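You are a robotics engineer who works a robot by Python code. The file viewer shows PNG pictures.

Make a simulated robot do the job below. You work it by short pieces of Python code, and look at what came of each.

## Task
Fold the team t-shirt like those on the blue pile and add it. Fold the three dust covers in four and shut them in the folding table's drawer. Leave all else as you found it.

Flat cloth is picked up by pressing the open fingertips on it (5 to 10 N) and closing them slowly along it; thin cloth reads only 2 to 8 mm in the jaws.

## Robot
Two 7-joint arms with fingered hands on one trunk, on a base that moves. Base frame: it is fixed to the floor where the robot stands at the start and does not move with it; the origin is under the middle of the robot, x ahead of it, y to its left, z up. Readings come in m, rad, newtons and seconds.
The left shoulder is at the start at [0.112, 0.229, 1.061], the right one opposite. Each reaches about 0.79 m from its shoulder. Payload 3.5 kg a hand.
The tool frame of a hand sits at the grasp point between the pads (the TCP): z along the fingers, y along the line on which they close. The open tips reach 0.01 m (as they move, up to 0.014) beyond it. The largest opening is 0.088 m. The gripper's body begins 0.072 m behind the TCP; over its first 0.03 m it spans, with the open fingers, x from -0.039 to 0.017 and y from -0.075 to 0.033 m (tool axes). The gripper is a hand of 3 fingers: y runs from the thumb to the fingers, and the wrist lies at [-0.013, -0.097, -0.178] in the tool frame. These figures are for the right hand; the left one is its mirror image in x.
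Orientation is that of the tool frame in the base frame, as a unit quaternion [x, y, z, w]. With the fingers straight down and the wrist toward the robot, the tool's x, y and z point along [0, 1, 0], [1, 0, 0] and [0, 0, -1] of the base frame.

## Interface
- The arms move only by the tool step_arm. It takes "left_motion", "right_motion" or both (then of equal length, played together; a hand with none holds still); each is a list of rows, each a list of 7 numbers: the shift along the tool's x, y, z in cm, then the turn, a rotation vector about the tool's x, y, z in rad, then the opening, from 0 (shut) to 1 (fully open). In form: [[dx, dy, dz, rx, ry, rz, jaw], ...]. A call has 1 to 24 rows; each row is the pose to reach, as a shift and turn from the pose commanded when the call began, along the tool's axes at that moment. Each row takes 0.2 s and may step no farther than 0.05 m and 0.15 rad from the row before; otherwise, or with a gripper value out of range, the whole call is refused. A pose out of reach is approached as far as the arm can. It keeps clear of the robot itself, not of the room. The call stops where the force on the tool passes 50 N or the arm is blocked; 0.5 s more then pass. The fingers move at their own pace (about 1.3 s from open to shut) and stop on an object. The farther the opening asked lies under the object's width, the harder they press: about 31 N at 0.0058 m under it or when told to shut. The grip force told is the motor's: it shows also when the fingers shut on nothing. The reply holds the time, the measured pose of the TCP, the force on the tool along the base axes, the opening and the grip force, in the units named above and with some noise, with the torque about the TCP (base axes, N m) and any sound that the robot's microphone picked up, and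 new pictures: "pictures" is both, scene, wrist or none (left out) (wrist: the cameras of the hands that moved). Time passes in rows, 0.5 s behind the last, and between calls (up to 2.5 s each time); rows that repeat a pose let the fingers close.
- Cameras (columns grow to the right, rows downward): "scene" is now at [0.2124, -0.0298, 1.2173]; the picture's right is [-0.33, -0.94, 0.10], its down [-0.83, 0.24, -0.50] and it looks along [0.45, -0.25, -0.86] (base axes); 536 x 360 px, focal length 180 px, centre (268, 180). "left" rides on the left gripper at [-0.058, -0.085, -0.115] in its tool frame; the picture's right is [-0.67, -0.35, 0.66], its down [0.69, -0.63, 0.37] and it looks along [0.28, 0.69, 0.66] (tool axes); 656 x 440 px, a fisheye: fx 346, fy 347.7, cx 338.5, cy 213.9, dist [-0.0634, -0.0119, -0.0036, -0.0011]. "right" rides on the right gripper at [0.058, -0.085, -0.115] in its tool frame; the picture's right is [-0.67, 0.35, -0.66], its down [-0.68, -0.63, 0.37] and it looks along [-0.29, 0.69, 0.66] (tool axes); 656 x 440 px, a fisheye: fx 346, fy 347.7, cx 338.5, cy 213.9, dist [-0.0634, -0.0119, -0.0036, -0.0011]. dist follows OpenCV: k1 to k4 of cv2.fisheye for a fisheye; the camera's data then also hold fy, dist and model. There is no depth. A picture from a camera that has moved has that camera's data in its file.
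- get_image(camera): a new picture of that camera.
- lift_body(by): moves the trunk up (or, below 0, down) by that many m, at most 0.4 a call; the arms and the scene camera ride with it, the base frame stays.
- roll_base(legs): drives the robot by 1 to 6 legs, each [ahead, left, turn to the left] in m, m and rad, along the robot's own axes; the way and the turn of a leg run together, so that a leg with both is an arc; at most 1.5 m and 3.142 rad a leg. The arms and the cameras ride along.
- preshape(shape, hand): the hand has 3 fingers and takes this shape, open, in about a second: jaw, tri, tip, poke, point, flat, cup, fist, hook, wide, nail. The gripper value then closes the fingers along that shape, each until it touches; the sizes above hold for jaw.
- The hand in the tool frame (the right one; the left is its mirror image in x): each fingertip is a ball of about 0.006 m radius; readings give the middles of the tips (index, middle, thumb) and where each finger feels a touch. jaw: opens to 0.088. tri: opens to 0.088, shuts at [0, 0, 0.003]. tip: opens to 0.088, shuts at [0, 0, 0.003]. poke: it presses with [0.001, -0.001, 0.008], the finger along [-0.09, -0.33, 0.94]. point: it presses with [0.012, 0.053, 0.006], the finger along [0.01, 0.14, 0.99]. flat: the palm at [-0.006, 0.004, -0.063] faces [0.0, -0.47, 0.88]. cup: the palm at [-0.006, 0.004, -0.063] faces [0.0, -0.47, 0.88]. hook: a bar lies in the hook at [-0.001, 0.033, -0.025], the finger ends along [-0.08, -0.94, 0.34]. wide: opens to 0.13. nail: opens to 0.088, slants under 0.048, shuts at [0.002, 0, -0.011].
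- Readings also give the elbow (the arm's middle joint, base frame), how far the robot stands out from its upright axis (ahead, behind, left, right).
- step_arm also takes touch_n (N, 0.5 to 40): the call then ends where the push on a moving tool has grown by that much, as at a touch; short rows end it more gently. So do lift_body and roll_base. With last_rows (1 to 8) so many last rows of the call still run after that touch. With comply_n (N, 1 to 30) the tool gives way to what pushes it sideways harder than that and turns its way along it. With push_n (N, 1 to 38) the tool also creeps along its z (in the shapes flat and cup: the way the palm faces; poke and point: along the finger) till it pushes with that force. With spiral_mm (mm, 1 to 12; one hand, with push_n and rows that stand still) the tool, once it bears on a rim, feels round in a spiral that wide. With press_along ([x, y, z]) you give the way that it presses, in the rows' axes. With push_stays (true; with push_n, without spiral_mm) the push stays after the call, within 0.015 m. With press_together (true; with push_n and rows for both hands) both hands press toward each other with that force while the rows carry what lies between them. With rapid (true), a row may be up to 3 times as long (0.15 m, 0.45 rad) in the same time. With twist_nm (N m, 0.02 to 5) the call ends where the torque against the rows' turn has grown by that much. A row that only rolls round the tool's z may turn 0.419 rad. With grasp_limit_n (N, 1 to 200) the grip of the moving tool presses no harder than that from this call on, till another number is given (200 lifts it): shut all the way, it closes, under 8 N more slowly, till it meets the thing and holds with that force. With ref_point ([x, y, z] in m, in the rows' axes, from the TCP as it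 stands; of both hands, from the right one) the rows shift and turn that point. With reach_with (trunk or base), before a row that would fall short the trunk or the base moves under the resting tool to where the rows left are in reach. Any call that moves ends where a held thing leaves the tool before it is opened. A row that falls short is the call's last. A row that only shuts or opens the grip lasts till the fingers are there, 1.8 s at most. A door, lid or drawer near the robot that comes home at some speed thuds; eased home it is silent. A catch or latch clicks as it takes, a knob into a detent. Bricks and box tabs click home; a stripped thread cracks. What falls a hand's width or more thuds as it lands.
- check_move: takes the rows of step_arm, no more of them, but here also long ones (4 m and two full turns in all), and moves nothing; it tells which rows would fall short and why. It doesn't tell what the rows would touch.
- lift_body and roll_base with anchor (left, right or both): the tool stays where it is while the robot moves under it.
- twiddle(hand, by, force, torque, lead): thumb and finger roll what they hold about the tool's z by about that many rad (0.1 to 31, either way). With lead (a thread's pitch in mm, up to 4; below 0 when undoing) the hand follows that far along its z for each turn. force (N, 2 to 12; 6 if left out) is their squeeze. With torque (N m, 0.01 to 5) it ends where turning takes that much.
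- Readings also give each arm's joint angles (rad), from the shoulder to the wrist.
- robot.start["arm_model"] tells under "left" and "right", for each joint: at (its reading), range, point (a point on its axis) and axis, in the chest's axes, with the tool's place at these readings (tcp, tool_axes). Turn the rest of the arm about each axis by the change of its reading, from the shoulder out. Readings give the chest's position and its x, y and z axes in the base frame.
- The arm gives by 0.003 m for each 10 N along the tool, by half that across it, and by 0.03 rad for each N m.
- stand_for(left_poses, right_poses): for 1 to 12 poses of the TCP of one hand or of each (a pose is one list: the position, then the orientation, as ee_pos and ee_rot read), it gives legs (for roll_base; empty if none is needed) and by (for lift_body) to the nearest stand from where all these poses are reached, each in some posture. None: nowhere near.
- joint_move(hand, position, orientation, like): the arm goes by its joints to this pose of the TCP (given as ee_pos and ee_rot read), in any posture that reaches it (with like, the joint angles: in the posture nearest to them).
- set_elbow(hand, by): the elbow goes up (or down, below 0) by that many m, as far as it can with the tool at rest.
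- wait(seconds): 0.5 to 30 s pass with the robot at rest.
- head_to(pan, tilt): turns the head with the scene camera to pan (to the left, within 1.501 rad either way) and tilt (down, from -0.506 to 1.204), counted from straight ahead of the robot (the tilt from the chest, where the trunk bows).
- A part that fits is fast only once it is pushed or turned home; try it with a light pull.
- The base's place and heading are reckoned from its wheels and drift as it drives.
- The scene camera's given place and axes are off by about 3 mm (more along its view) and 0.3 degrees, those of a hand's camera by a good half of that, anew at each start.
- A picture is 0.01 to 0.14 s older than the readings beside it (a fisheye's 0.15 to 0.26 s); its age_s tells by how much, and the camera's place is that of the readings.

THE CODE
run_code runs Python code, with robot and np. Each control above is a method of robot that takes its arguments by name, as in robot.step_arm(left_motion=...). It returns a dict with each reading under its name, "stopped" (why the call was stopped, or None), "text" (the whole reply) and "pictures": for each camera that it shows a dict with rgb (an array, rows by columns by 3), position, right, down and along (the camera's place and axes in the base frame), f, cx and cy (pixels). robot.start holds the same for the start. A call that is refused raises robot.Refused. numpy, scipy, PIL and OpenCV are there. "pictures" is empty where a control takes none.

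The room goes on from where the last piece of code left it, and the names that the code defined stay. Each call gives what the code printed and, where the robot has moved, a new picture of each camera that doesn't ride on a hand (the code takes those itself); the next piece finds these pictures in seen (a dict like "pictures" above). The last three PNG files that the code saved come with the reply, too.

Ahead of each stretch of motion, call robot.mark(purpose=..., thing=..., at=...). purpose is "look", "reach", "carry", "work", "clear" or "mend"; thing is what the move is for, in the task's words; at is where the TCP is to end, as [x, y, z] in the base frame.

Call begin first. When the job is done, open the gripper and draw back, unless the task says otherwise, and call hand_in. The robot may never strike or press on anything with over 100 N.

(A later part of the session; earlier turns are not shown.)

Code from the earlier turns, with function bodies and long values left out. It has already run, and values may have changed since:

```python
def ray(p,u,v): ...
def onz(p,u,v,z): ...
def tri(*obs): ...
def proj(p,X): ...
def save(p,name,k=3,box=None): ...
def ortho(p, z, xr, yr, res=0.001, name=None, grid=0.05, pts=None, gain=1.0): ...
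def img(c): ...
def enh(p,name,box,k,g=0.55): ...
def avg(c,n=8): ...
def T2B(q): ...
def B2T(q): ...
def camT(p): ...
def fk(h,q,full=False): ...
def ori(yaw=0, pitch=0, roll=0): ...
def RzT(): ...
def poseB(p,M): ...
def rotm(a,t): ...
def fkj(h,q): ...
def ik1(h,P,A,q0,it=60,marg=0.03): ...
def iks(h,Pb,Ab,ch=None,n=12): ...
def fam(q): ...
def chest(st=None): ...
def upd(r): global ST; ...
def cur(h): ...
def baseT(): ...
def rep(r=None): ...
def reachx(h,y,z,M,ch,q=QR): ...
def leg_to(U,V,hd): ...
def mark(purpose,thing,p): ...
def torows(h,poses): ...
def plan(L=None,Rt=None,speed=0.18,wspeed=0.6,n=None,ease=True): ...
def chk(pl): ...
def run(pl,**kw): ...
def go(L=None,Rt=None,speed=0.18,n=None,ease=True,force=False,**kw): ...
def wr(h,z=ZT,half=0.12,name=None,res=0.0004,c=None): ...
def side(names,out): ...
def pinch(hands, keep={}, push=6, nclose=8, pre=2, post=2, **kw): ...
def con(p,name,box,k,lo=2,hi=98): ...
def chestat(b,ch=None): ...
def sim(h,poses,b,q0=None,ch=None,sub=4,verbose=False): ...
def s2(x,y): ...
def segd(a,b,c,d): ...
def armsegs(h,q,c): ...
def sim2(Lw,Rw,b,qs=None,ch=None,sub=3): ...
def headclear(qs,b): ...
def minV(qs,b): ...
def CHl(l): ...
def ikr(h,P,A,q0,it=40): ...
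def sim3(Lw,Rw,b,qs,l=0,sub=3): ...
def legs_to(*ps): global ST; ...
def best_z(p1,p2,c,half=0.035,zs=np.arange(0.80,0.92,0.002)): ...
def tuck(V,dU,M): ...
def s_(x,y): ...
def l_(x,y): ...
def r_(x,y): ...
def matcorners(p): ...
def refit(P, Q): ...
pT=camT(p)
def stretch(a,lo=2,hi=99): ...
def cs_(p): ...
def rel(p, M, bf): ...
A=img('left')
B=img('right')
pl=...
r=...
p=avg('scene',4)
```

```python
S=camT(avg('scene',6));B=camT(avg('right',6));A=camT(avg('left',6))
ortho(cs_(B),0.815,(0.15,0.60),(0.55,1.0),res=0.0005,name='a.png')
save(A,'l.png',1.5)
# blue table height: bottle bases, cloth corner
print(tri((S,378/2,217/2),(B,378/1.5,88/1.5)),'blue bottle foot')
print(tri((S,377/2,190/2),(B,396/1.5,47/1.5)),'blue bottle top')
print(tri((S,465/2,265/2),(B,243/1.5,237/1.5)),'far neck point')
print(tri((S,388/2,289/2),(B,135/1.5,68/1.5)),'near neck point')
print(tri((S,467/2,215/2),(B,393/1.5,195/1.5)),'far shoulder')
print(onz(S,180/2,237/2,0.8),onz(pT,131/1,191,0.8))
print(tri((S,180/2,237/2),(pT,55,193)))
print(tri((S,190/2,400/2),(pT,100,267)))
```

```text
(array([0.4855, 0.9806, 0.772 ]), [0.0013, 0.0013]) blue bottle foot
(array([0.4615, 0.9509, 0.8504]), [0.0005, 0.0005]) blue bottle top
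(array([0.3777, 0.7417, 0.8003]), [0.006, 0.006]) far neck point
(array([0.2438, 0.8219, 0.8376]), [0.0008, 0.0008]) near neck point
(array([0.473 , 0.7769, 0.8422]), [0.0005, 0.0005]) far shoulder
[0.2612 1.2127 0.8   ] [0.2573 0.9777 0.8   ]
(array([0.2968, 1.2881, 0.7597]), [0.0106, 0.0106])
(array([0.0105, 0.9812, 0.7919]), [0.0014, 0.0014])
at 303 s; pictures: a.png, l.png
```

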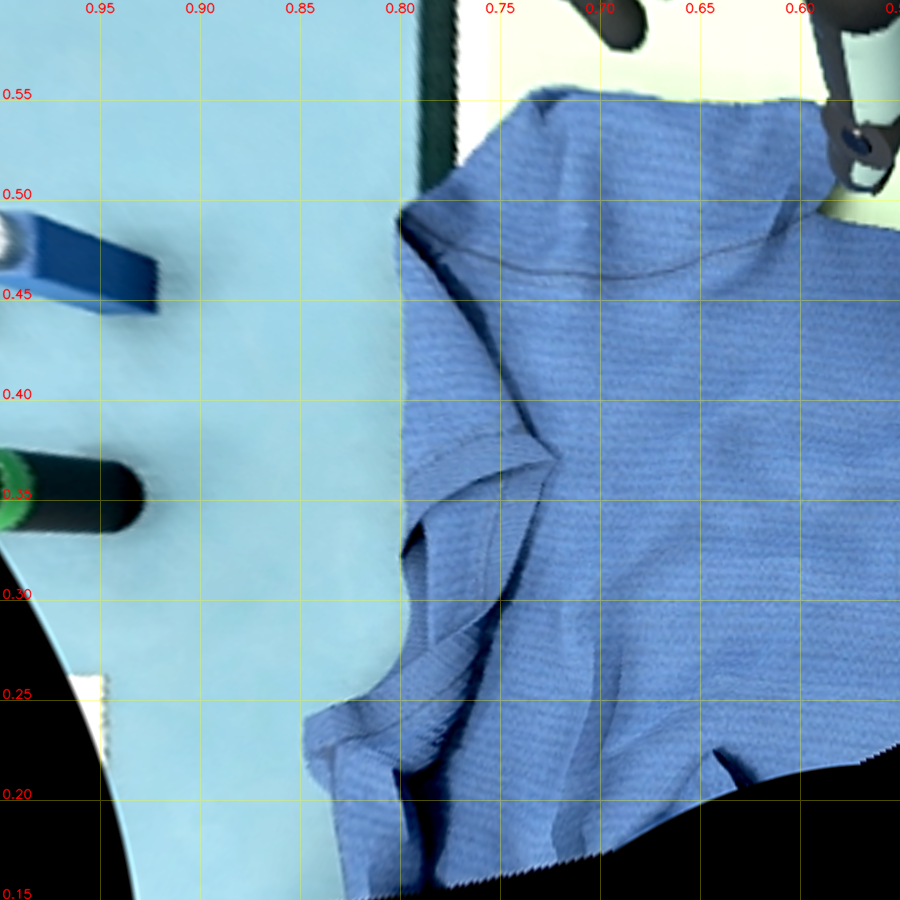

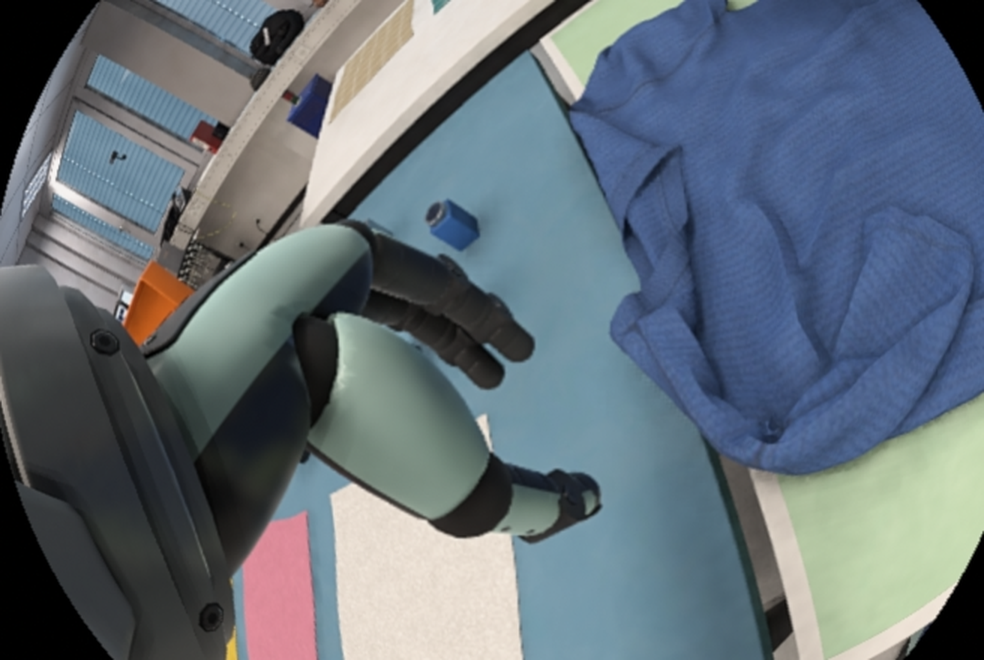

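```python
mark('mend','team t-shirt',[0.33,0.865,0.82])
bf=(-0.222,0.47,0)
pl_t,Ml_t=rel([0.40,0.76,0.99],ori(-20),bf);print(pl_t)
r=go([([0.08,0.90,0.985],ori(20),0.5),(pl_t,Ml_t,0.5)],[([0.335,0.68,0.875],ori(12),0.95),([0.33,0.703,0.821],ori(10),0.95)],speed=0.2);rep(r)
r=go(None,[([0.33,0.79,0.820],ori(10)),([0.33,0.865,0.819],ori(10)),([0.328,0.875,0.86],ori(12)),([0.32,0.80,0.97],ori(35),0.5)],speed=0.10);rep(r)
S=camT(avg('scene',6));B=camT(avg('right',3))
ortho(cs_(B),0.815,(0.1,0.60),(0.5,1.0),res=0.0006,name='a.png');ortho(cs_(S),0.815,(0.0,0.60),(0.4,1.0),res=0.0007,name='b.png')
```

```text
[-0.0695  1.1028  0.99  ]
t 307.2 stopped: None | base [-0.276  0.448 47.473]
  left [-0.0677  1.1027  0.9897] yaw 27 z [-0. -0. -1.] F [0.1, -0.2, -0.2] open 0.0438 grip 0.0 q [ 1.27  1.18 -0.52  1.58  1.81 -1.66  0.74] el [-0.41  0.98  1.05]
  right [0.3286 0.7052 0.8241] yaw 10 z [ 0. -0. -1.] F [0.1, -0.5, -1.0] open 0.0797 grip 0.2 q [ 1.35  1.12 -1.16  1.8   1.38 -1.83  2.25] el [0.26 0.39 1.04]
  >> left joints allow a turn about the tool's z of: [1.571, -2.269]
  >> right joints allow a turn about the tool's z of: [0.524, -3.142]
t 311.3 stopped: None | base [-0.276  0.448 47.473]
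  left [-0.0675  1.1032  0.9892] yaw 27 z [-0.   -0.01 -1.  ] F [0.6, -0.2, -0.5] open 0.0438 grip 0.1 q [ 1.27  1.18 -0.52  1.58  1.8  -1.65  0.74] el [-0.41  0.98  1.05]
  right [0.3219 0.8005 0.9711] yaw 35 z [-0.    0.01 -1.  ] F [0.0, -0.4, 0.6] open 0.038 grip 0.1 q [ 1.6   0.99 -0.98  1.53  1.56 -1.77  1.62] el [0.26 0.45 1.09]
  >> right joints allow a turn about the tool's z of: [1.571, -1.745]
at 311 s; pictures: scene, a.png, b.png
```

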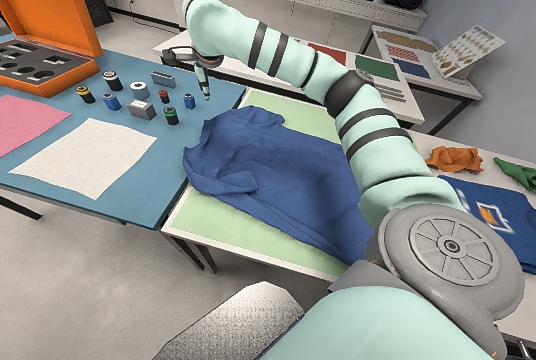

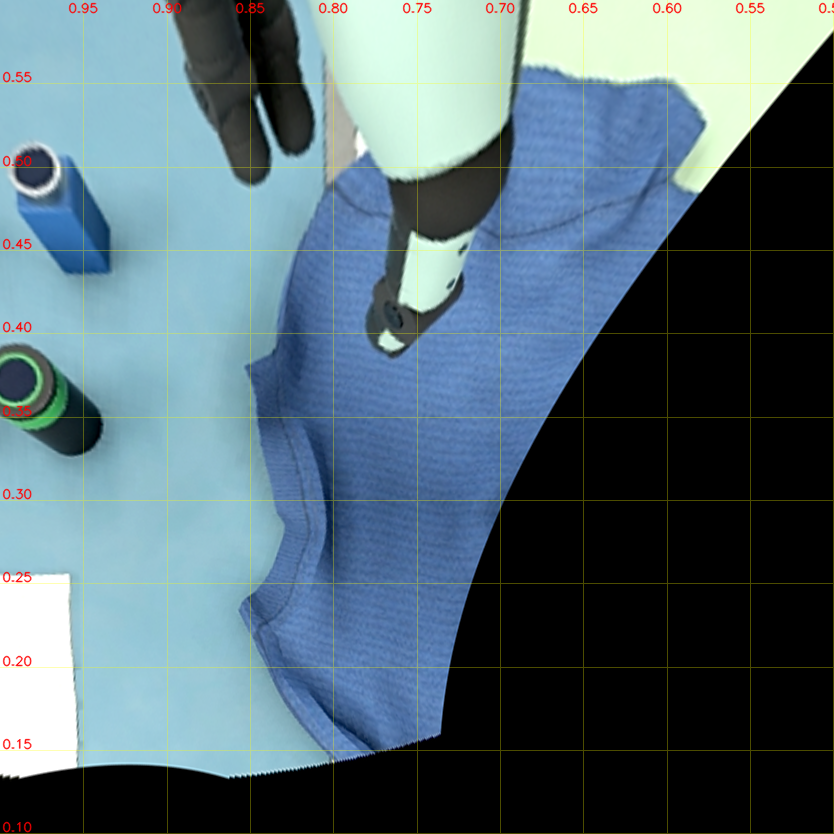

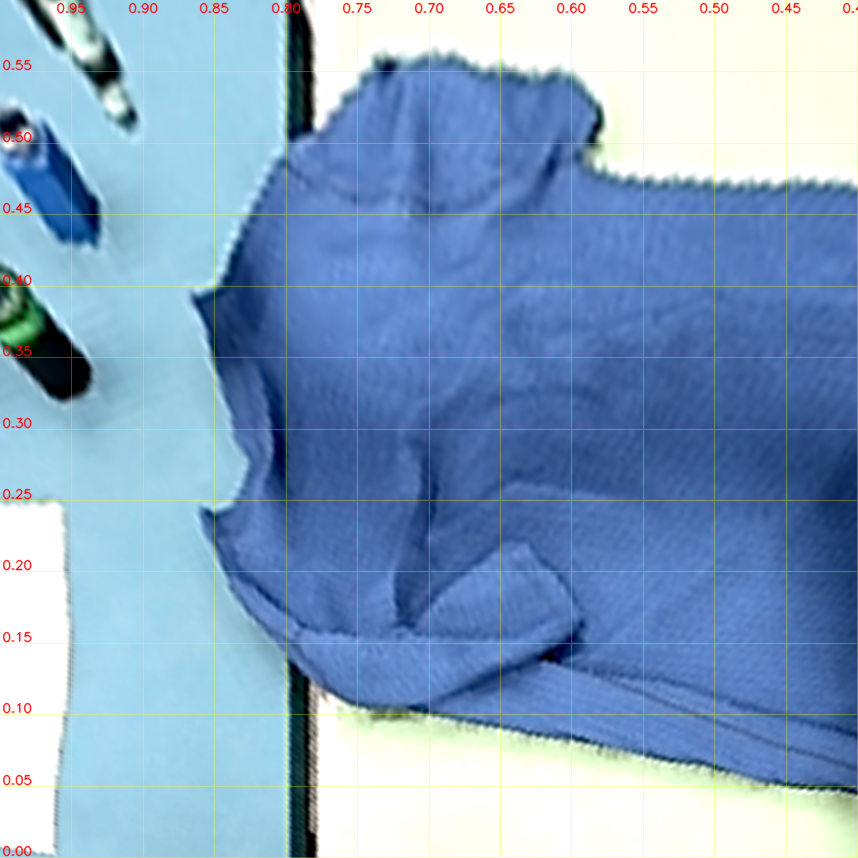

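```python
bf=(-0.245,0.47,0)
mark('reach','team t-shirt',[0.38,0.76,0.99])
r=upd(robot.roll_base(legs=legs_to(bf)));rep(r)
r=upd(robot.head_to(pan=0.0,tilt=0.72))
p=avg('scene',8);S=camT(p);save(p,'s.png',2)
ortho(cs_(S),0.805,(-0.08,0.75),(-0.05,0.95),res=0.001,name='o.png')
con(avg('left',3),'l.png',(0,0,656,440),1.5)
```

```text
t 314.0 stopped: None | base [-0.249  0.472  0.319]
  left [0.3754 0.761  0.9895] yaw -20 z [-0. -0. -1.] F [-0.1, -0.1, 0.0] open 0.0438 grip 0.0 q [ 1.27  1.18 -0.52  1.59  1.81 -1.65  0.74] el [0.06 0.93 1.05]
  right [0.4195 0.2697 0.971 ] yaw -12 z [ 0.01  0.   -1.  ] F [0.0, 0.1, 0.4] open 0.0436 grip 0.1 q [ 1.6   0.99 -0.98  1.52  1.56 -1.77  1.61] el [0.12 0.08 1.09]
at 315 s; pictures: scene, s.png, o.png, l.png
```

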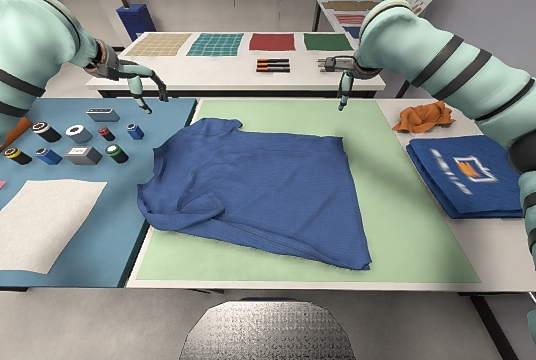

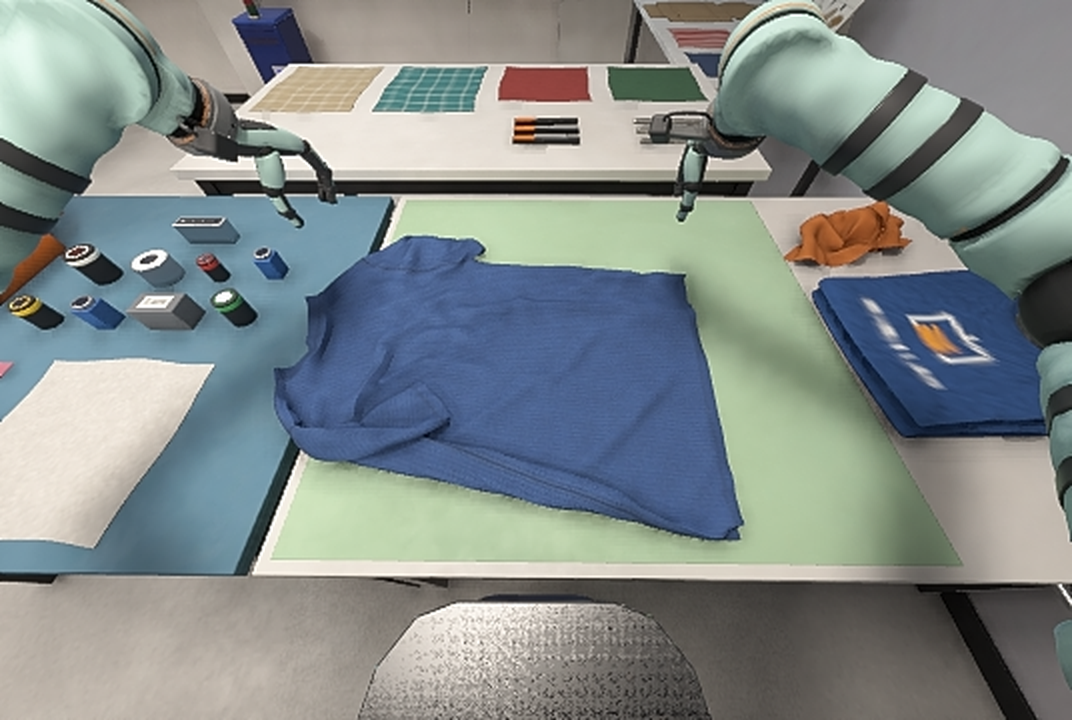

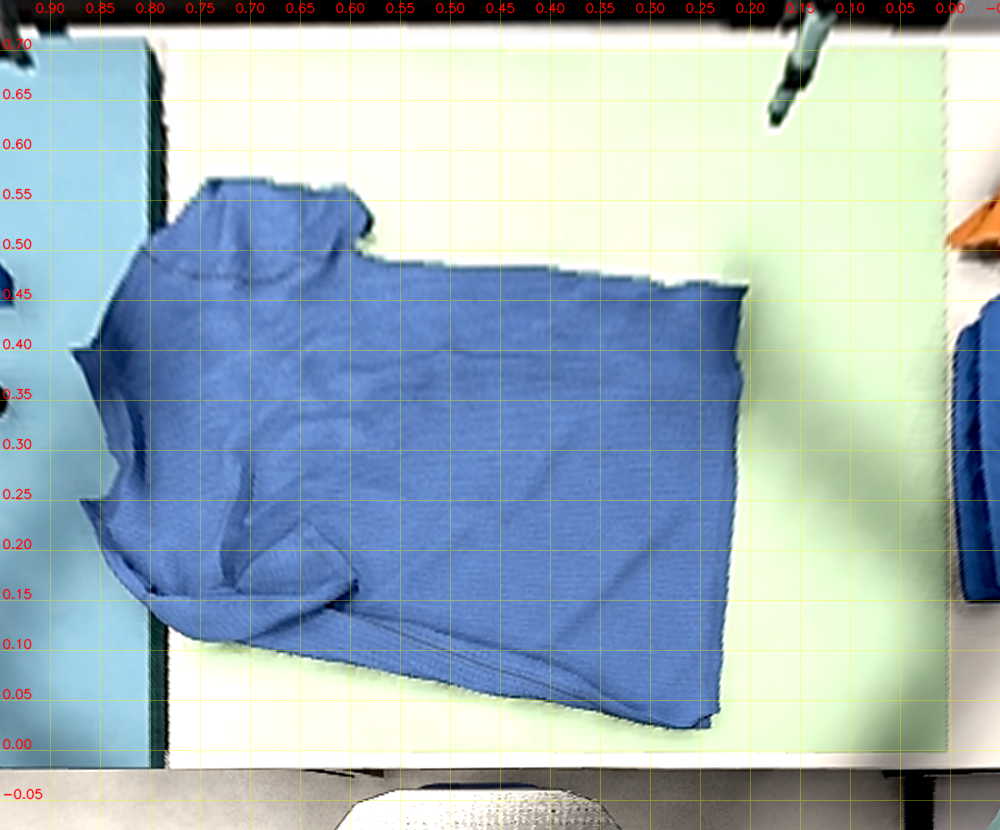

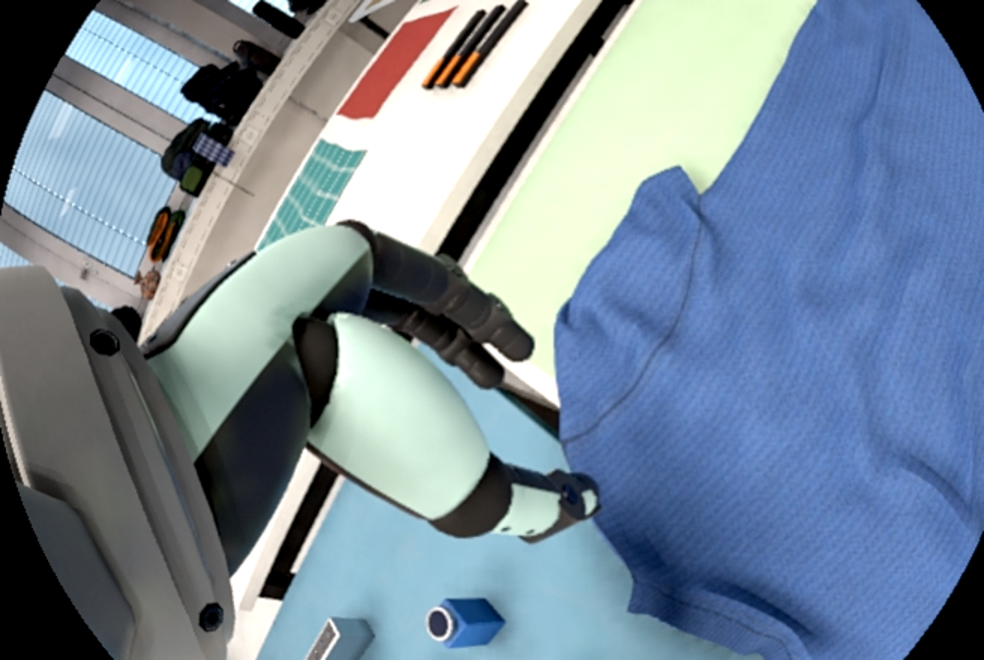

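```python
A=camT(avg('left',3));B=camT(avg('right',3))
ortho(cs_(A),0.812,(0.36,0.62),(0.54,0.86),res=0.0005,name='a.jpg',grid=0.02);ortho(cs_(B),0.806,(0.30,0.56),(0.12,0.40),res=0.0005,name='b.jpg',grid=0.02);side(['a.jpg','b.jpg'],'a.png')
for yw in(0,-15):
    pl=plan([([0.54,0.735,0.86],ori(yw),0.5),([0.54,0.735,0.812],ori(yw),0.5)],[([0.448,0.228,0.86],ori(0),0.42),([0.448,0.228,0.812],ori(0),0.42)]);print(chk(pl))
print(best_z(A,S,(0.53,0.71),0.025))
```

```text
left hand would fall short: row 9 (row 9: the arm is stretched; short by 0.009 m and 0.0 rad; the last pose is in reach with the trunk moved by -0.1 m; with reach_with the robot looks for a place from which the rows are in reach)
left hand would fall short: row 7, 8, 9 (row 7: the arm is stretched; short by 0.027 m and 0.017 rad; the last pose is in reach with the trunk moved by -0.1 m; with reach_with the robot looks for a place from which the rows are in reach)
(0.828, 0.96)
at 315 s; pictures: scene, a.png
```

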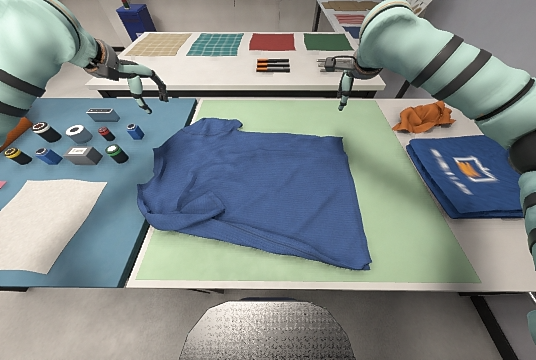

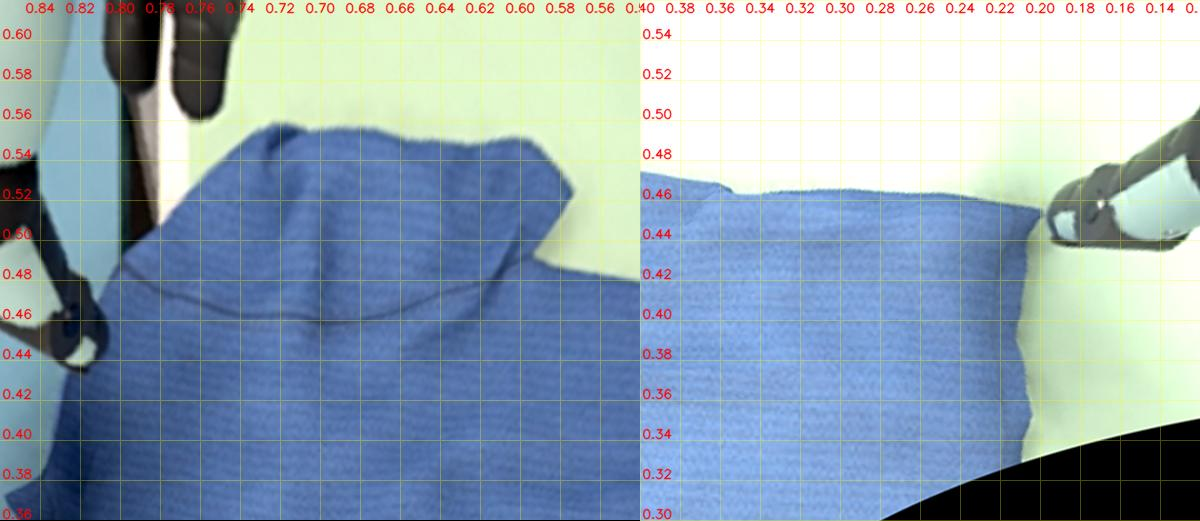

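```python
mark('reach','team t-shirt',[0.532,0.728,0.815])
r=upd(robot.lift_body(by=-0.04))
r=go([([0.52,0.73,0.875],ori(-3),0.5),([0.532,0.728,0.817],ori(0),0.5)],[([0.447,0.23,0.865],ori(0),0.42),([0.448,0.227,0.815],ori(0),0.42)],speed=0.16);rep(r)
r=pinch(['left','right'],{'left':-1,'right':-1},push=6,nclose=7,pre=3);rep(r)
A=img('left');B=img('right')
con(A,'a.png',(200,60,656,440),2,lo=1,hi=99.5);con(B,'b.png',(0,60,456,440),2,lo=1,hi=99.5)
```

```text
t 318.8 stopped: None | base [-0.249  0.472  0.319]
  left [0.5342 0.7292 0.8155] yaw -0 z [ 0.  0. -1.] F [-1.0, 0.5, 0.2] open 0.0438 grip 0.0 q [ 1.53  0.75 -0.83  0.84  1.33 -1.26  0.74] el [0.15 0.81 0.98]
  right [0.448  0.2234 0.8148] yaw -0 z [-0.  0. -1.] F [0.1, 0.3, 0.8] open 0.0369 grip 0.0 q [ 1.35  1.04 -0.86  1.5   1.35 -1.41  1.17] el [0.11 0.05 0.97]
  >> left joints allow a turn about the tool's z of: [0.524, -0.873]
  >> right joints allow a turn about the tool's z of: [1.745, -1.396]
t 321.8 stopped: None | base [-0.249  0.472  0.319]
  left [0.5148 0.7267 0.811 ] yaw -0 z [ 0.01  0.   -1.  ] F [0.7, 0.2, 5.3] open 0.0 grip 30.3 q [ 1.46  0.82 -0.83  1.03  1.32 -1.3   0.84] el [0.14 0.83 0.97]
  right [0.4309 0.2237 0.8084] yaw -0 z [ 0.  0. -1.] F [-0.7, -1.5, 7.3] open 0.0048 grip 30.8 q [ 1.31  1.07 -0.86  1.58  1.34 -1.41  1.22] el [0.1  0.04 0.97]
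  >> left_touch: [-, [0.007, 0.0021, 0.0119], -]
  >> right_touch: [[0.0083, 0.0072, 0.0084], -, -]
  >> left joints allow a turn about the tool's z of: [0.698, -1.047]
  >> right joints allow a turn about the tool's z of: [1.396, -1.571]
at 322 s; pictures: scene, a.png, b.png
```

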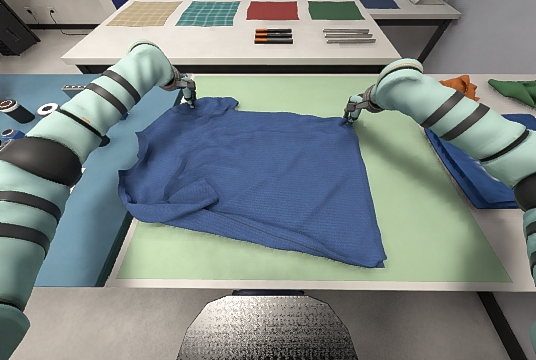

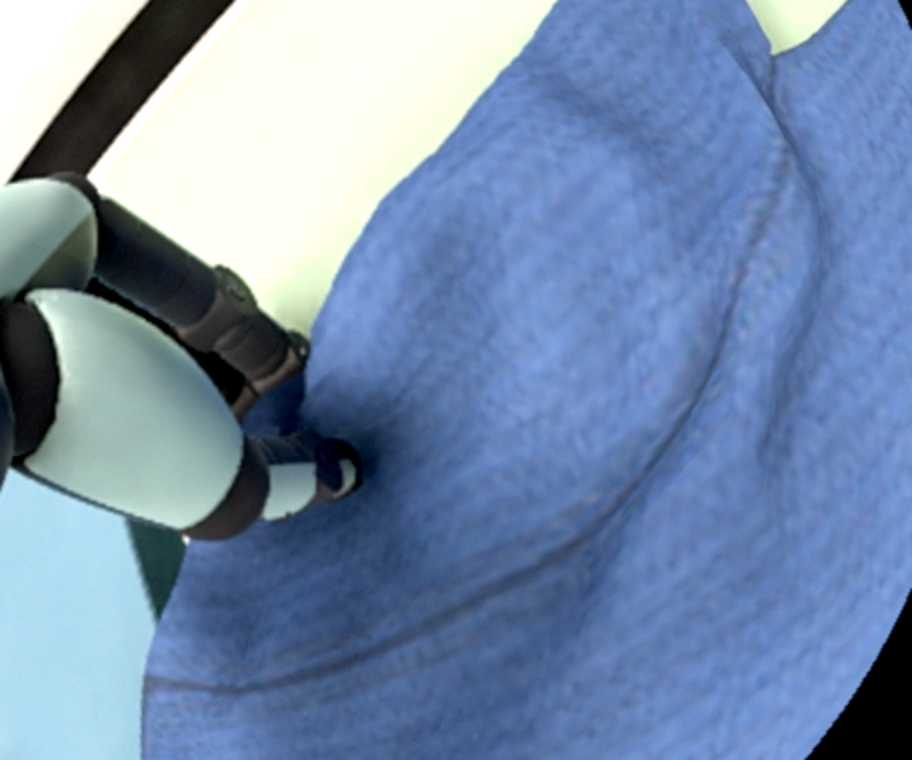

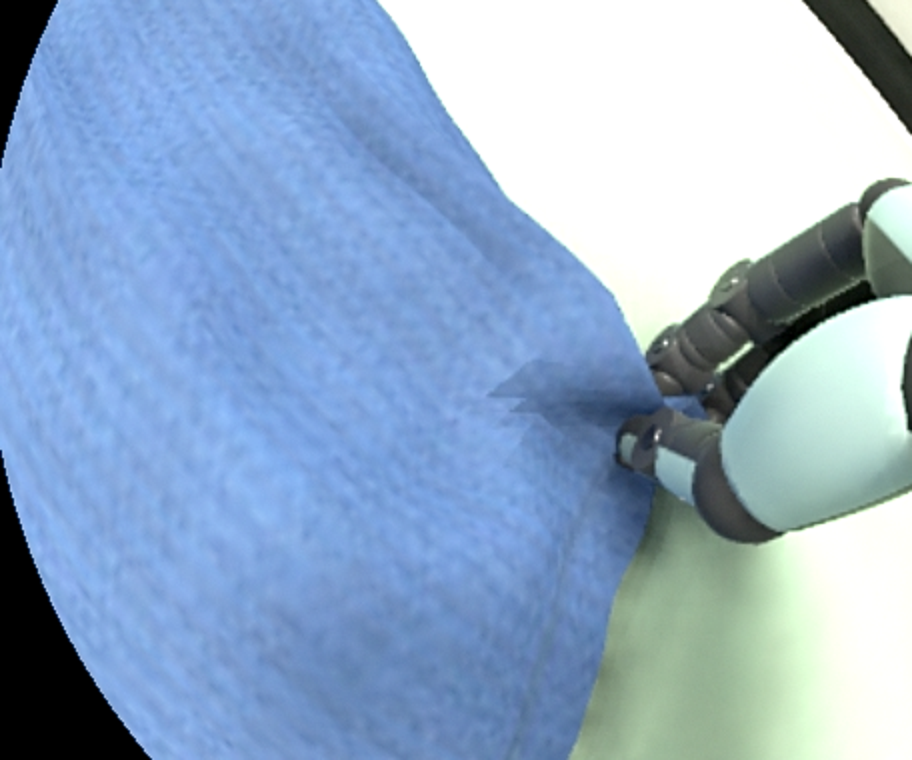

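```python
mark('work','team t-shirt',[0.50,0.729,0.86])
r=go([([0.512,0.728,0.835],ori(0)),([0.503,0.73,0.862],ori(0,5))],[([0.432,0.222,0.835],ori(0)),([0.428,0.22,0.862],ori(0,5))],speed=0.1);rep(r)
A=img('left');B=img('right')
con(A,'a.png',(200,60,656,440),2,lo=1,hi=99.5);con(B,'b.png',(0,60,456,440),2,lo=1,hi=99.5)
con(img('scene'),'s.png',(100,70,420,290),3)
```

```text
t 323.4 stopped: None | base [-0.249  0.472  0.319]
  left [0.5026 0.7312 0.86  ] yaw -0 z [ 0.08  0.   -1.  ] F [-0.3, -0.6, 0.4] open 0.0 grip 30.9 q [ 1.46  0.93 -0.79  1.23  1.32 -1.36  0.96] el [0.13 0.86 0.98]
  right [0.4257 0.2202 0.8611] yaw -0 z [ 0.08 -0.   -1.  ] F [-0.8, 0.3, 0.6] open 0.0001 grip 30.8 q [ 1.34  1.15 -0.82  1.69  1.35 -1.46  1.27] el [0.09 0.03 0.99]
  >> left joints allow a turn about the tool's z of: [1.047, -1.396]
  >> right joints allow a turn about the tool's z of: [1.222, -1.92]
at 324 s; pictures: scene, a.png, b.png, s.png
```

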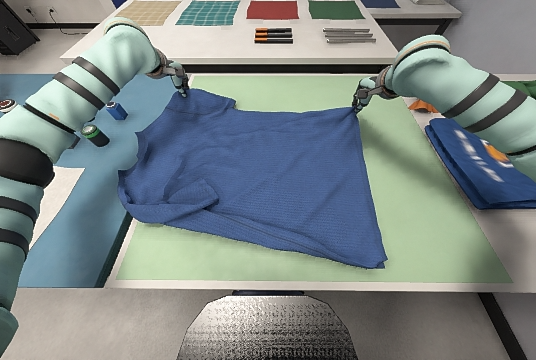

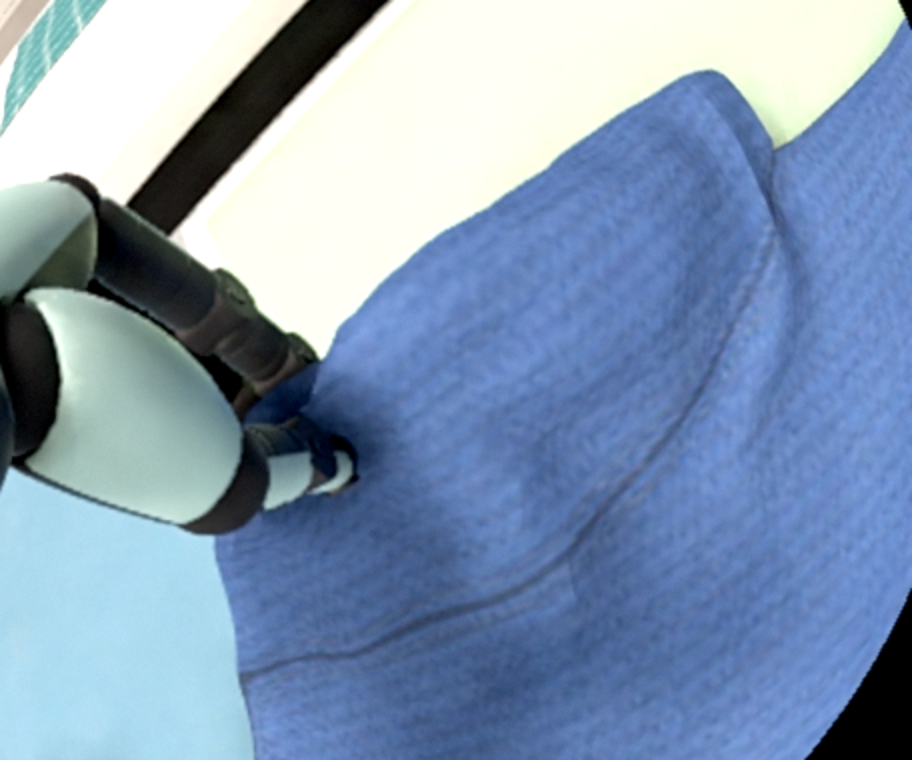

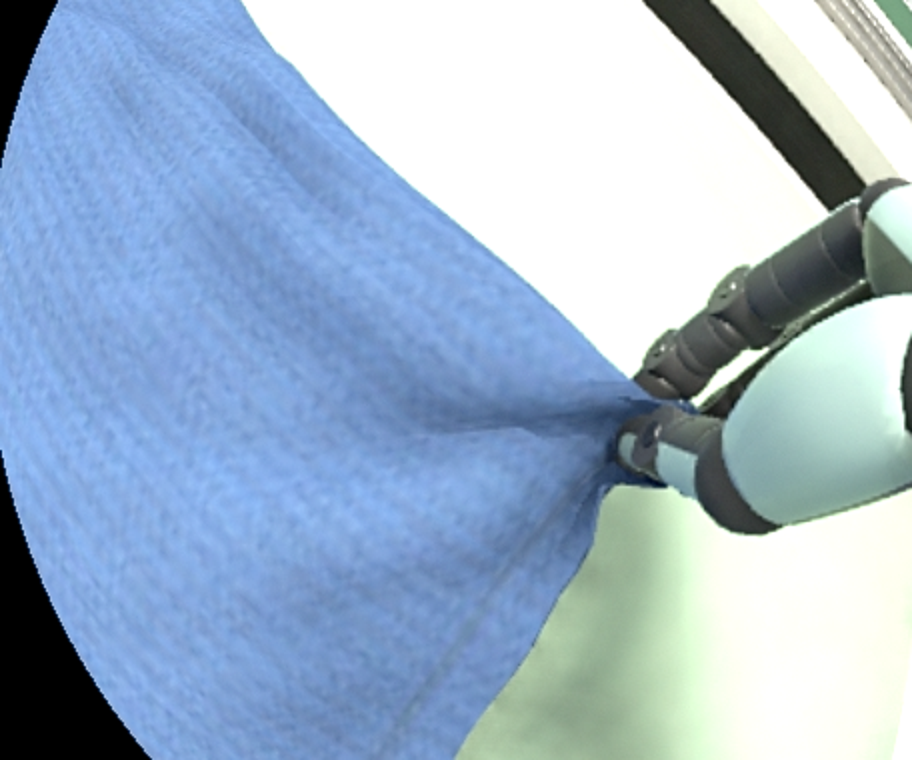

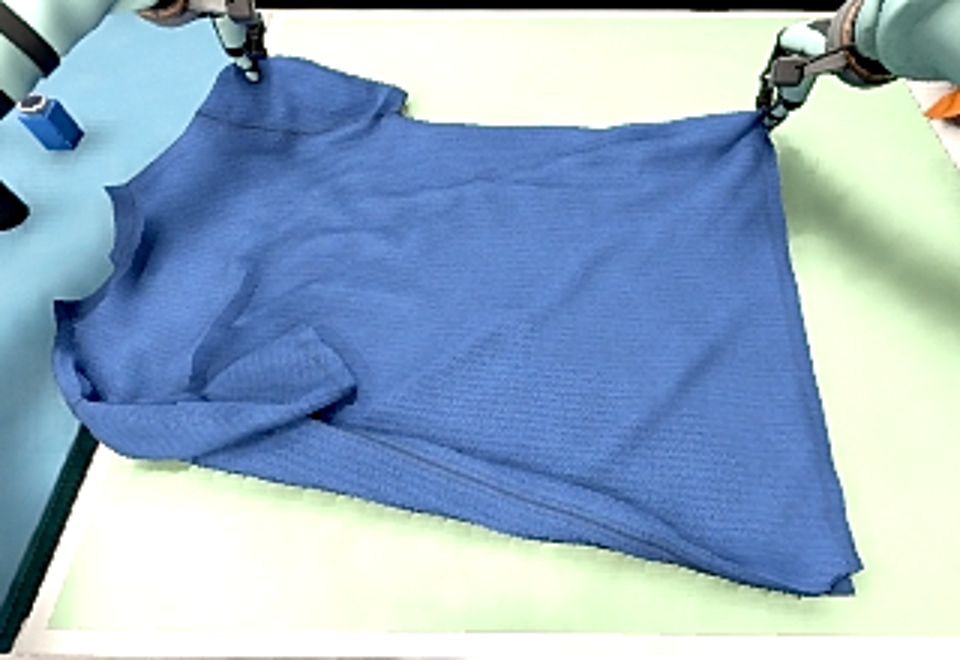

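```python
mark('work','team t-shirt',[0.312,0.745,0.83])
r=go([([0.445,0.738,0.90],ori(0,12)),([0.37,0.744,0.872],ori(0,22)),([0.315,0.747,0.832],ori(0,30))],[([0.385,0.214,0.885],ori(0,12)),([0.335,0.215,0.86],ori(0,22)),([0.298,0.217,0.826],ori(0,30))],speed=0.10);rep(r)
p=avg('scene',4);S=camT(p);con(p,'s.png',(100,70,420,290),3)
ortho(cs_(S),0.81,(-0.05,0.6),(0.1,0.95),res=0.001,name='o.png')
con(img('left'),'a.png',(0,0,656,440),1.5,lo=1,hi=99.5)
```

```text
t 326.5 stopped: None | base [-0.249  0.472  0.319]
  left [0.314  0.747  0.8331] yaw 0 z [ 0.5   0.   -0.87] F [0.0, 0.4, -0.4] open 0.0 grip 31.2 q [ 0.71  1.41 -0.6   2.32  0.51 -1.23  1.76] el [-0.03  0.99  0.97]
  right [0.3003 0.2159 0.8261] yaw 0 z [ 0.5  -0.   -0.87] F [0.5, 0.9, -0.4] open 0.0002 grip 31.1 q [ 0.78  1.42 -0.73  2.39  0.49 -1.35  1.87] el [-0.02 -0.04  0.97]
  >> left joints allow a turn about the tool's z of: [0.698, -2.094]
  >> right joints allow a turn about the tool's z of: [1.92, -0.873]
at 327 s; pictures: scene, s.png, o.png, a.png
```

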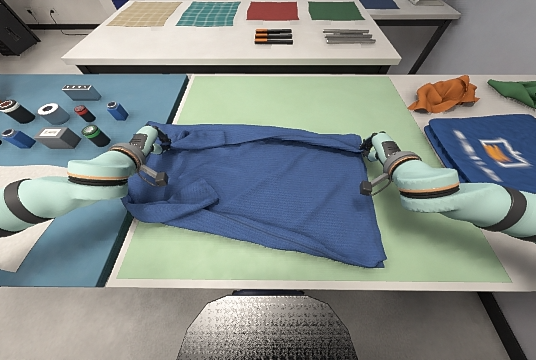

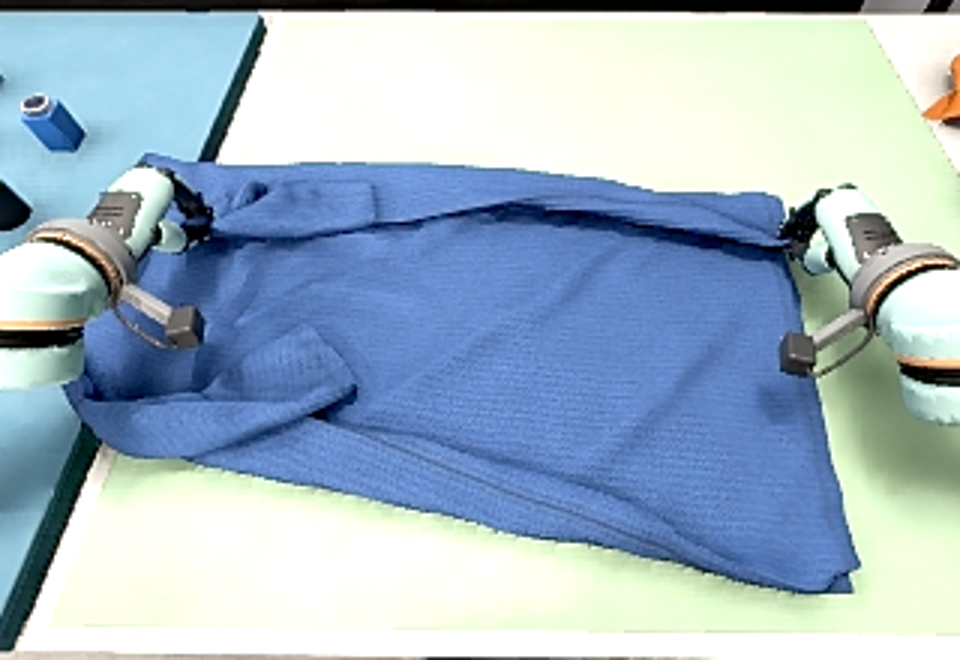

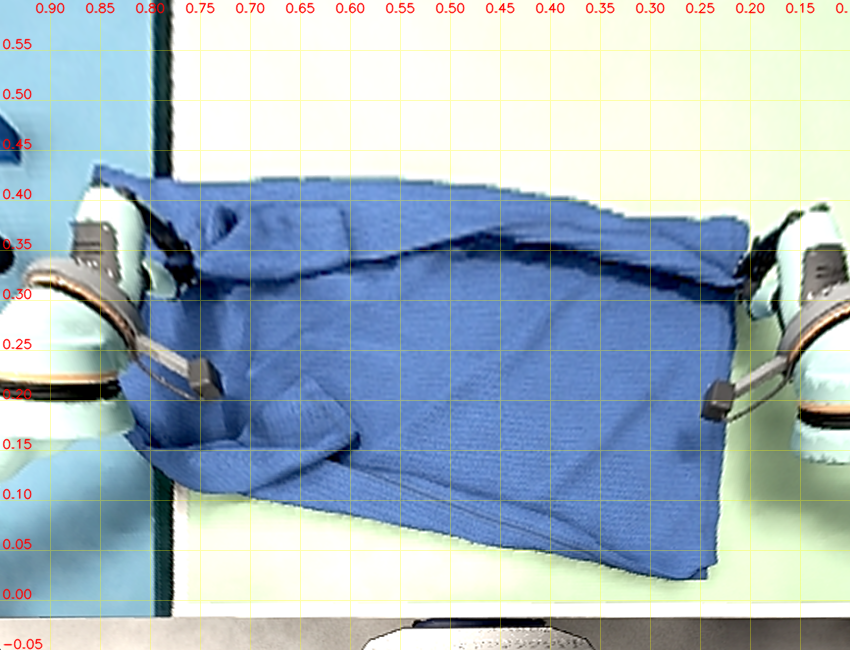

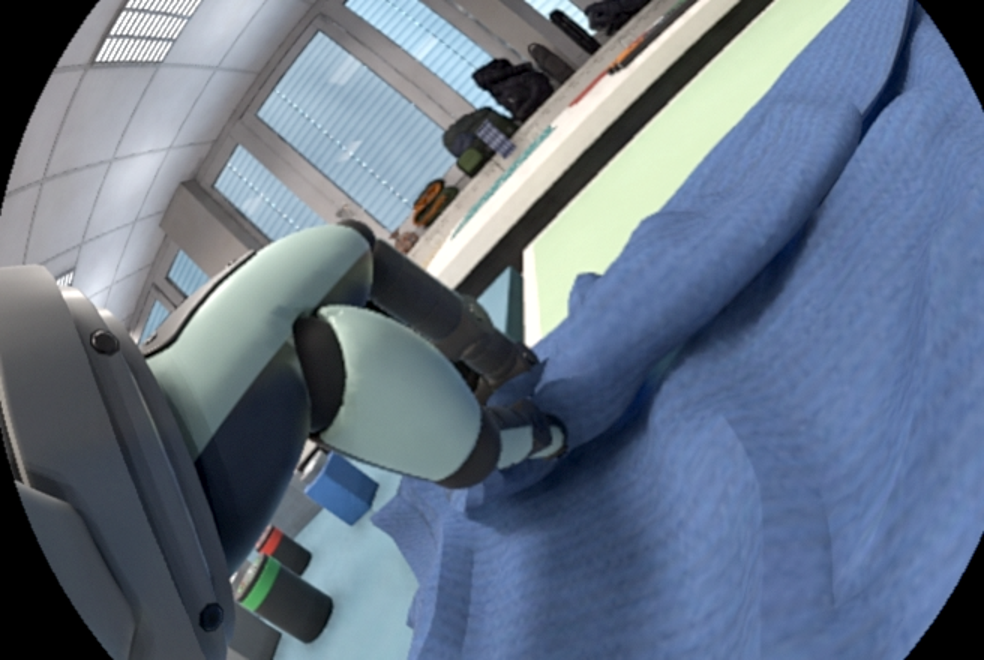

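```python
mark('work','team t-shirt',[0.305,0.765,0.83])
r=go([([0.315,0.762,0.84],ori(0,30)),([0.303,0.768,0.831],ori(0,32))],[([0.292,0.20,0.834],ori(0,30)),([0.272,0.196,0.824],ori(0,32))],speed=0.05);rep(r)
p=avg('scene',4);S=camT(p);con(p,'s.png',(100,70,420,290),3)
ortho(cs_(S),0.81,(-0.05,0.6),(0.1,0.95),res=0.001,name='o.png')
```

```text
t 328.9 stopped: None | base [-0.249  0.472  0.319]
  left [0.3035 0.768  0.828 ] yaw 0 z [ 0.53  0.   -0.85] F [0.6, -0.8, 0.4] open 0.0 grip 31.3 q [ 0.59  1.49 -0.55  2.34  0.38 -1.13  1.82] el [-0.06  1.    0.98]
  right [0.2712 0.1982 0.8212] yaw -0 z [ 0.53  0.   -0.85] F [-0.1, 1.3, -0.1] open 0.0002 grip 31.1 q [ 0.62  1.53 -0.68  2.47  0.34 -1.3   1.99] el [-0.05 -0.06  0.99]
  >> left joints allow a turn about the tool's z of: [0.873, -2.269]
  >> right joints allow a turn about the tool's z of: [1.92, -0.873]
at 329 s; pictures: scene, s.png, o.png
```

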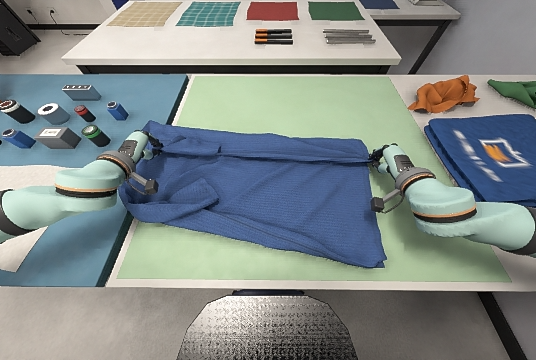

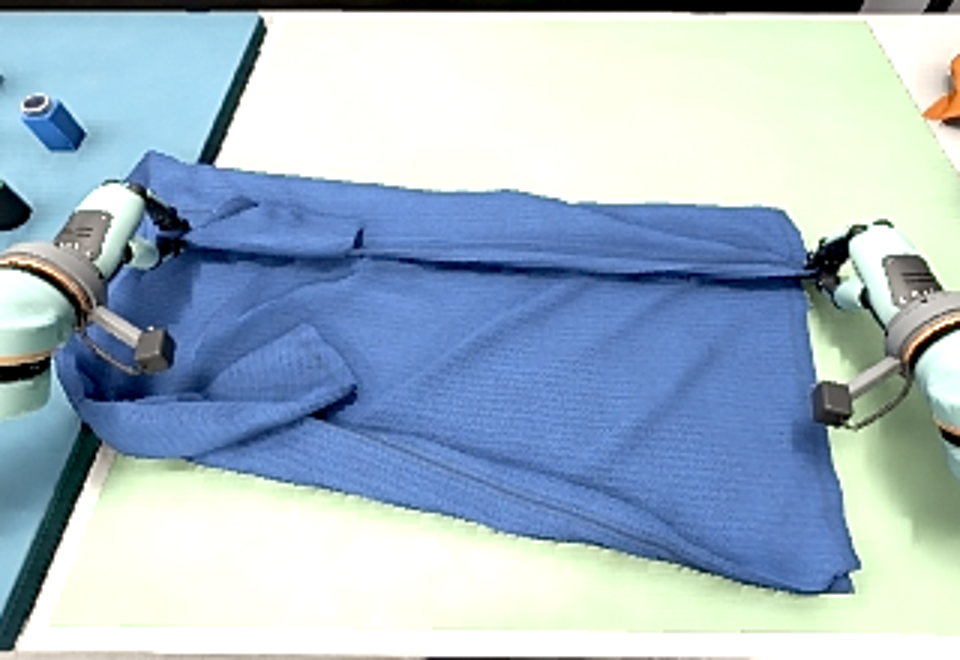

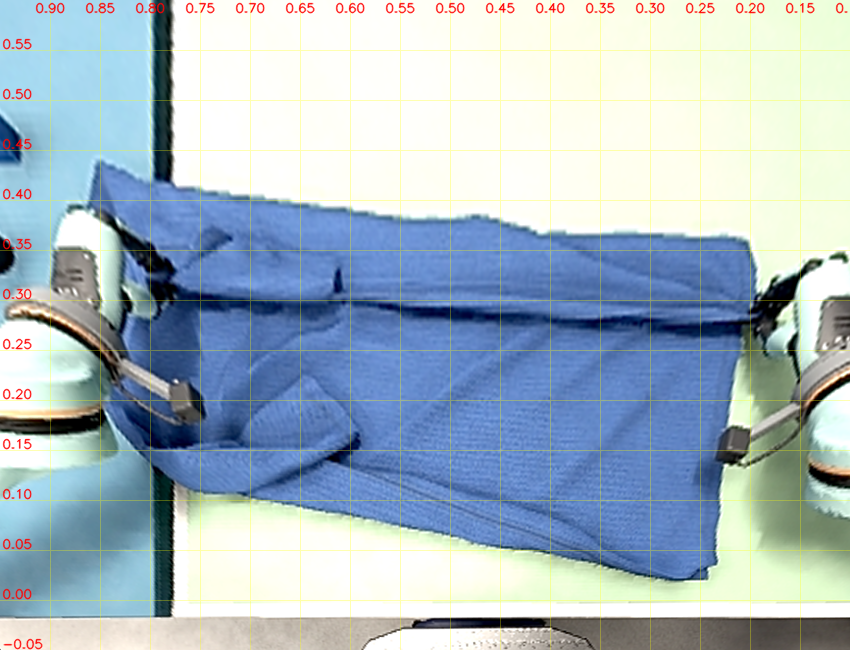

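```python
def release(hs,dp=(0,0,0.008),j=0.5,n=5):
    mo={}
    for h in hs:
        p0,M0=cur(h);d=np.array(dp[h] if isinstance(dp,dict) else dp,float)
        mo[h]=[(p0+d*(i/n),M0,j*min(1,i/(n-1))) for i in range(1,n+1)]
    return run(mo)
mark('clear','team t-shirt',[0.25,0.76,0.96])
r=release(['left','right'],(-0.002,0,0.012),0.5)
r=go([([0.28,0.768,0.865],ori(0,28),0.5),([0.27,0.78,0.97],ori(-15,8),0.5)],[([0.25,0.197,0.86],ori(0,28),0.5),([0.22,0.19,0.97],ori(15,8),0.45)],speed=0.16);rep(r)
p=avg('scene',6);S=camT(p);con(p,'s.png',(100,70,420,290),3)
ortho(cs_(S),0.81,(-0.05,0.6),(0.1,0.95),res=0.001,name='o.png')
con(img('left'),'a.png',(0,0,656,440),1.5,lo=1,hi=99.5)
```

```text
Traceback (most recent call last):
  File "code106", line 9, in <module>
    r=go([([0.28,0.768,0.865],ori(0,28),0.5),([0.27,0.78,0.97],ori(-15,8),0.5)],[([0.25,0.197,0.86],ori(0,28),0.5),([0.22,0.19,0.97],ori(15,8),0.45)],speed=0.16);rep(r)
  File "code14", line 47, in go
    if 'short' in t and not force: raise RuntimeError(t)
                                   ^^^^^^^^^^^^^^^^^^^^^
RuntimeError: right hand would fall short: row 2, 3, 4, 5 (row 2: joint 4 at its end (1 is at the shoulder); short by 0.03 m and 0.07 rad; another posture of the arm reaches the last pose; with reach_with the robot looks for a place from which the rows are in reach)
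at 330 s; pictures: scene
```

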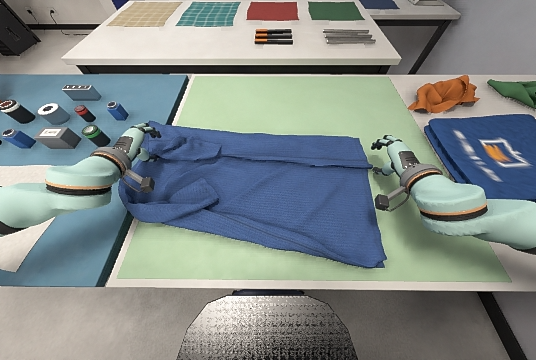

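```python
r=go([([0.295,0.77,0.87],ori(0,24),0.5),([0.31,0.78,0.96],ori(-10,3),0.5)],[([0.268,0.194,0.865],ori(0,24),0.5),([0.27,0.20,0.96],ori(10,3),0.45)],speed=0.16);rep(r)
p=avg('scene',6);S=camT(p);con(p,'s.png',(100,70,420,290),3)
ortho(cs_(S),0.81,(-0.05,0.6),(0.1,0.95),res=0.001,name='o.png')
con(img('left'),'a.png',(0,0,656,440),1.5,lo=1,hi=99.5)
```

```text
t 332.2 stopped: None | base [-0.249  0.472  0.319]
  left [0.3091 0.7794 0.9632] yaw -10 z [ 0.05 -0.01 -1.  ] F [0.3, -0.4, -0.4] open 0.0434 grip 0.0 q [ 1.23  1.61 -0.55  2.    1.84 -1.44  1.03] el [-0.02  0.98  1.07]
  right [0.2676 0.2027 0.9591] yaw 10 z [ 0.06  0.   -1.  ] F [-0.2, -0.2, 0.2] open 0.0392 grip 0.0 q [ 1.26  1.66 -0.56  2.22  1.82 -1.49  1.27] el [-0.02 -0.05  1.08]
  >> left joints allow a turn about the tool's z of: [1.571, -1.396]
  >> right joints allow a turn about the tool's z of: [1.047, -1.571]
at 332 s; pictures: scene, s.png, o.png, a.png
```

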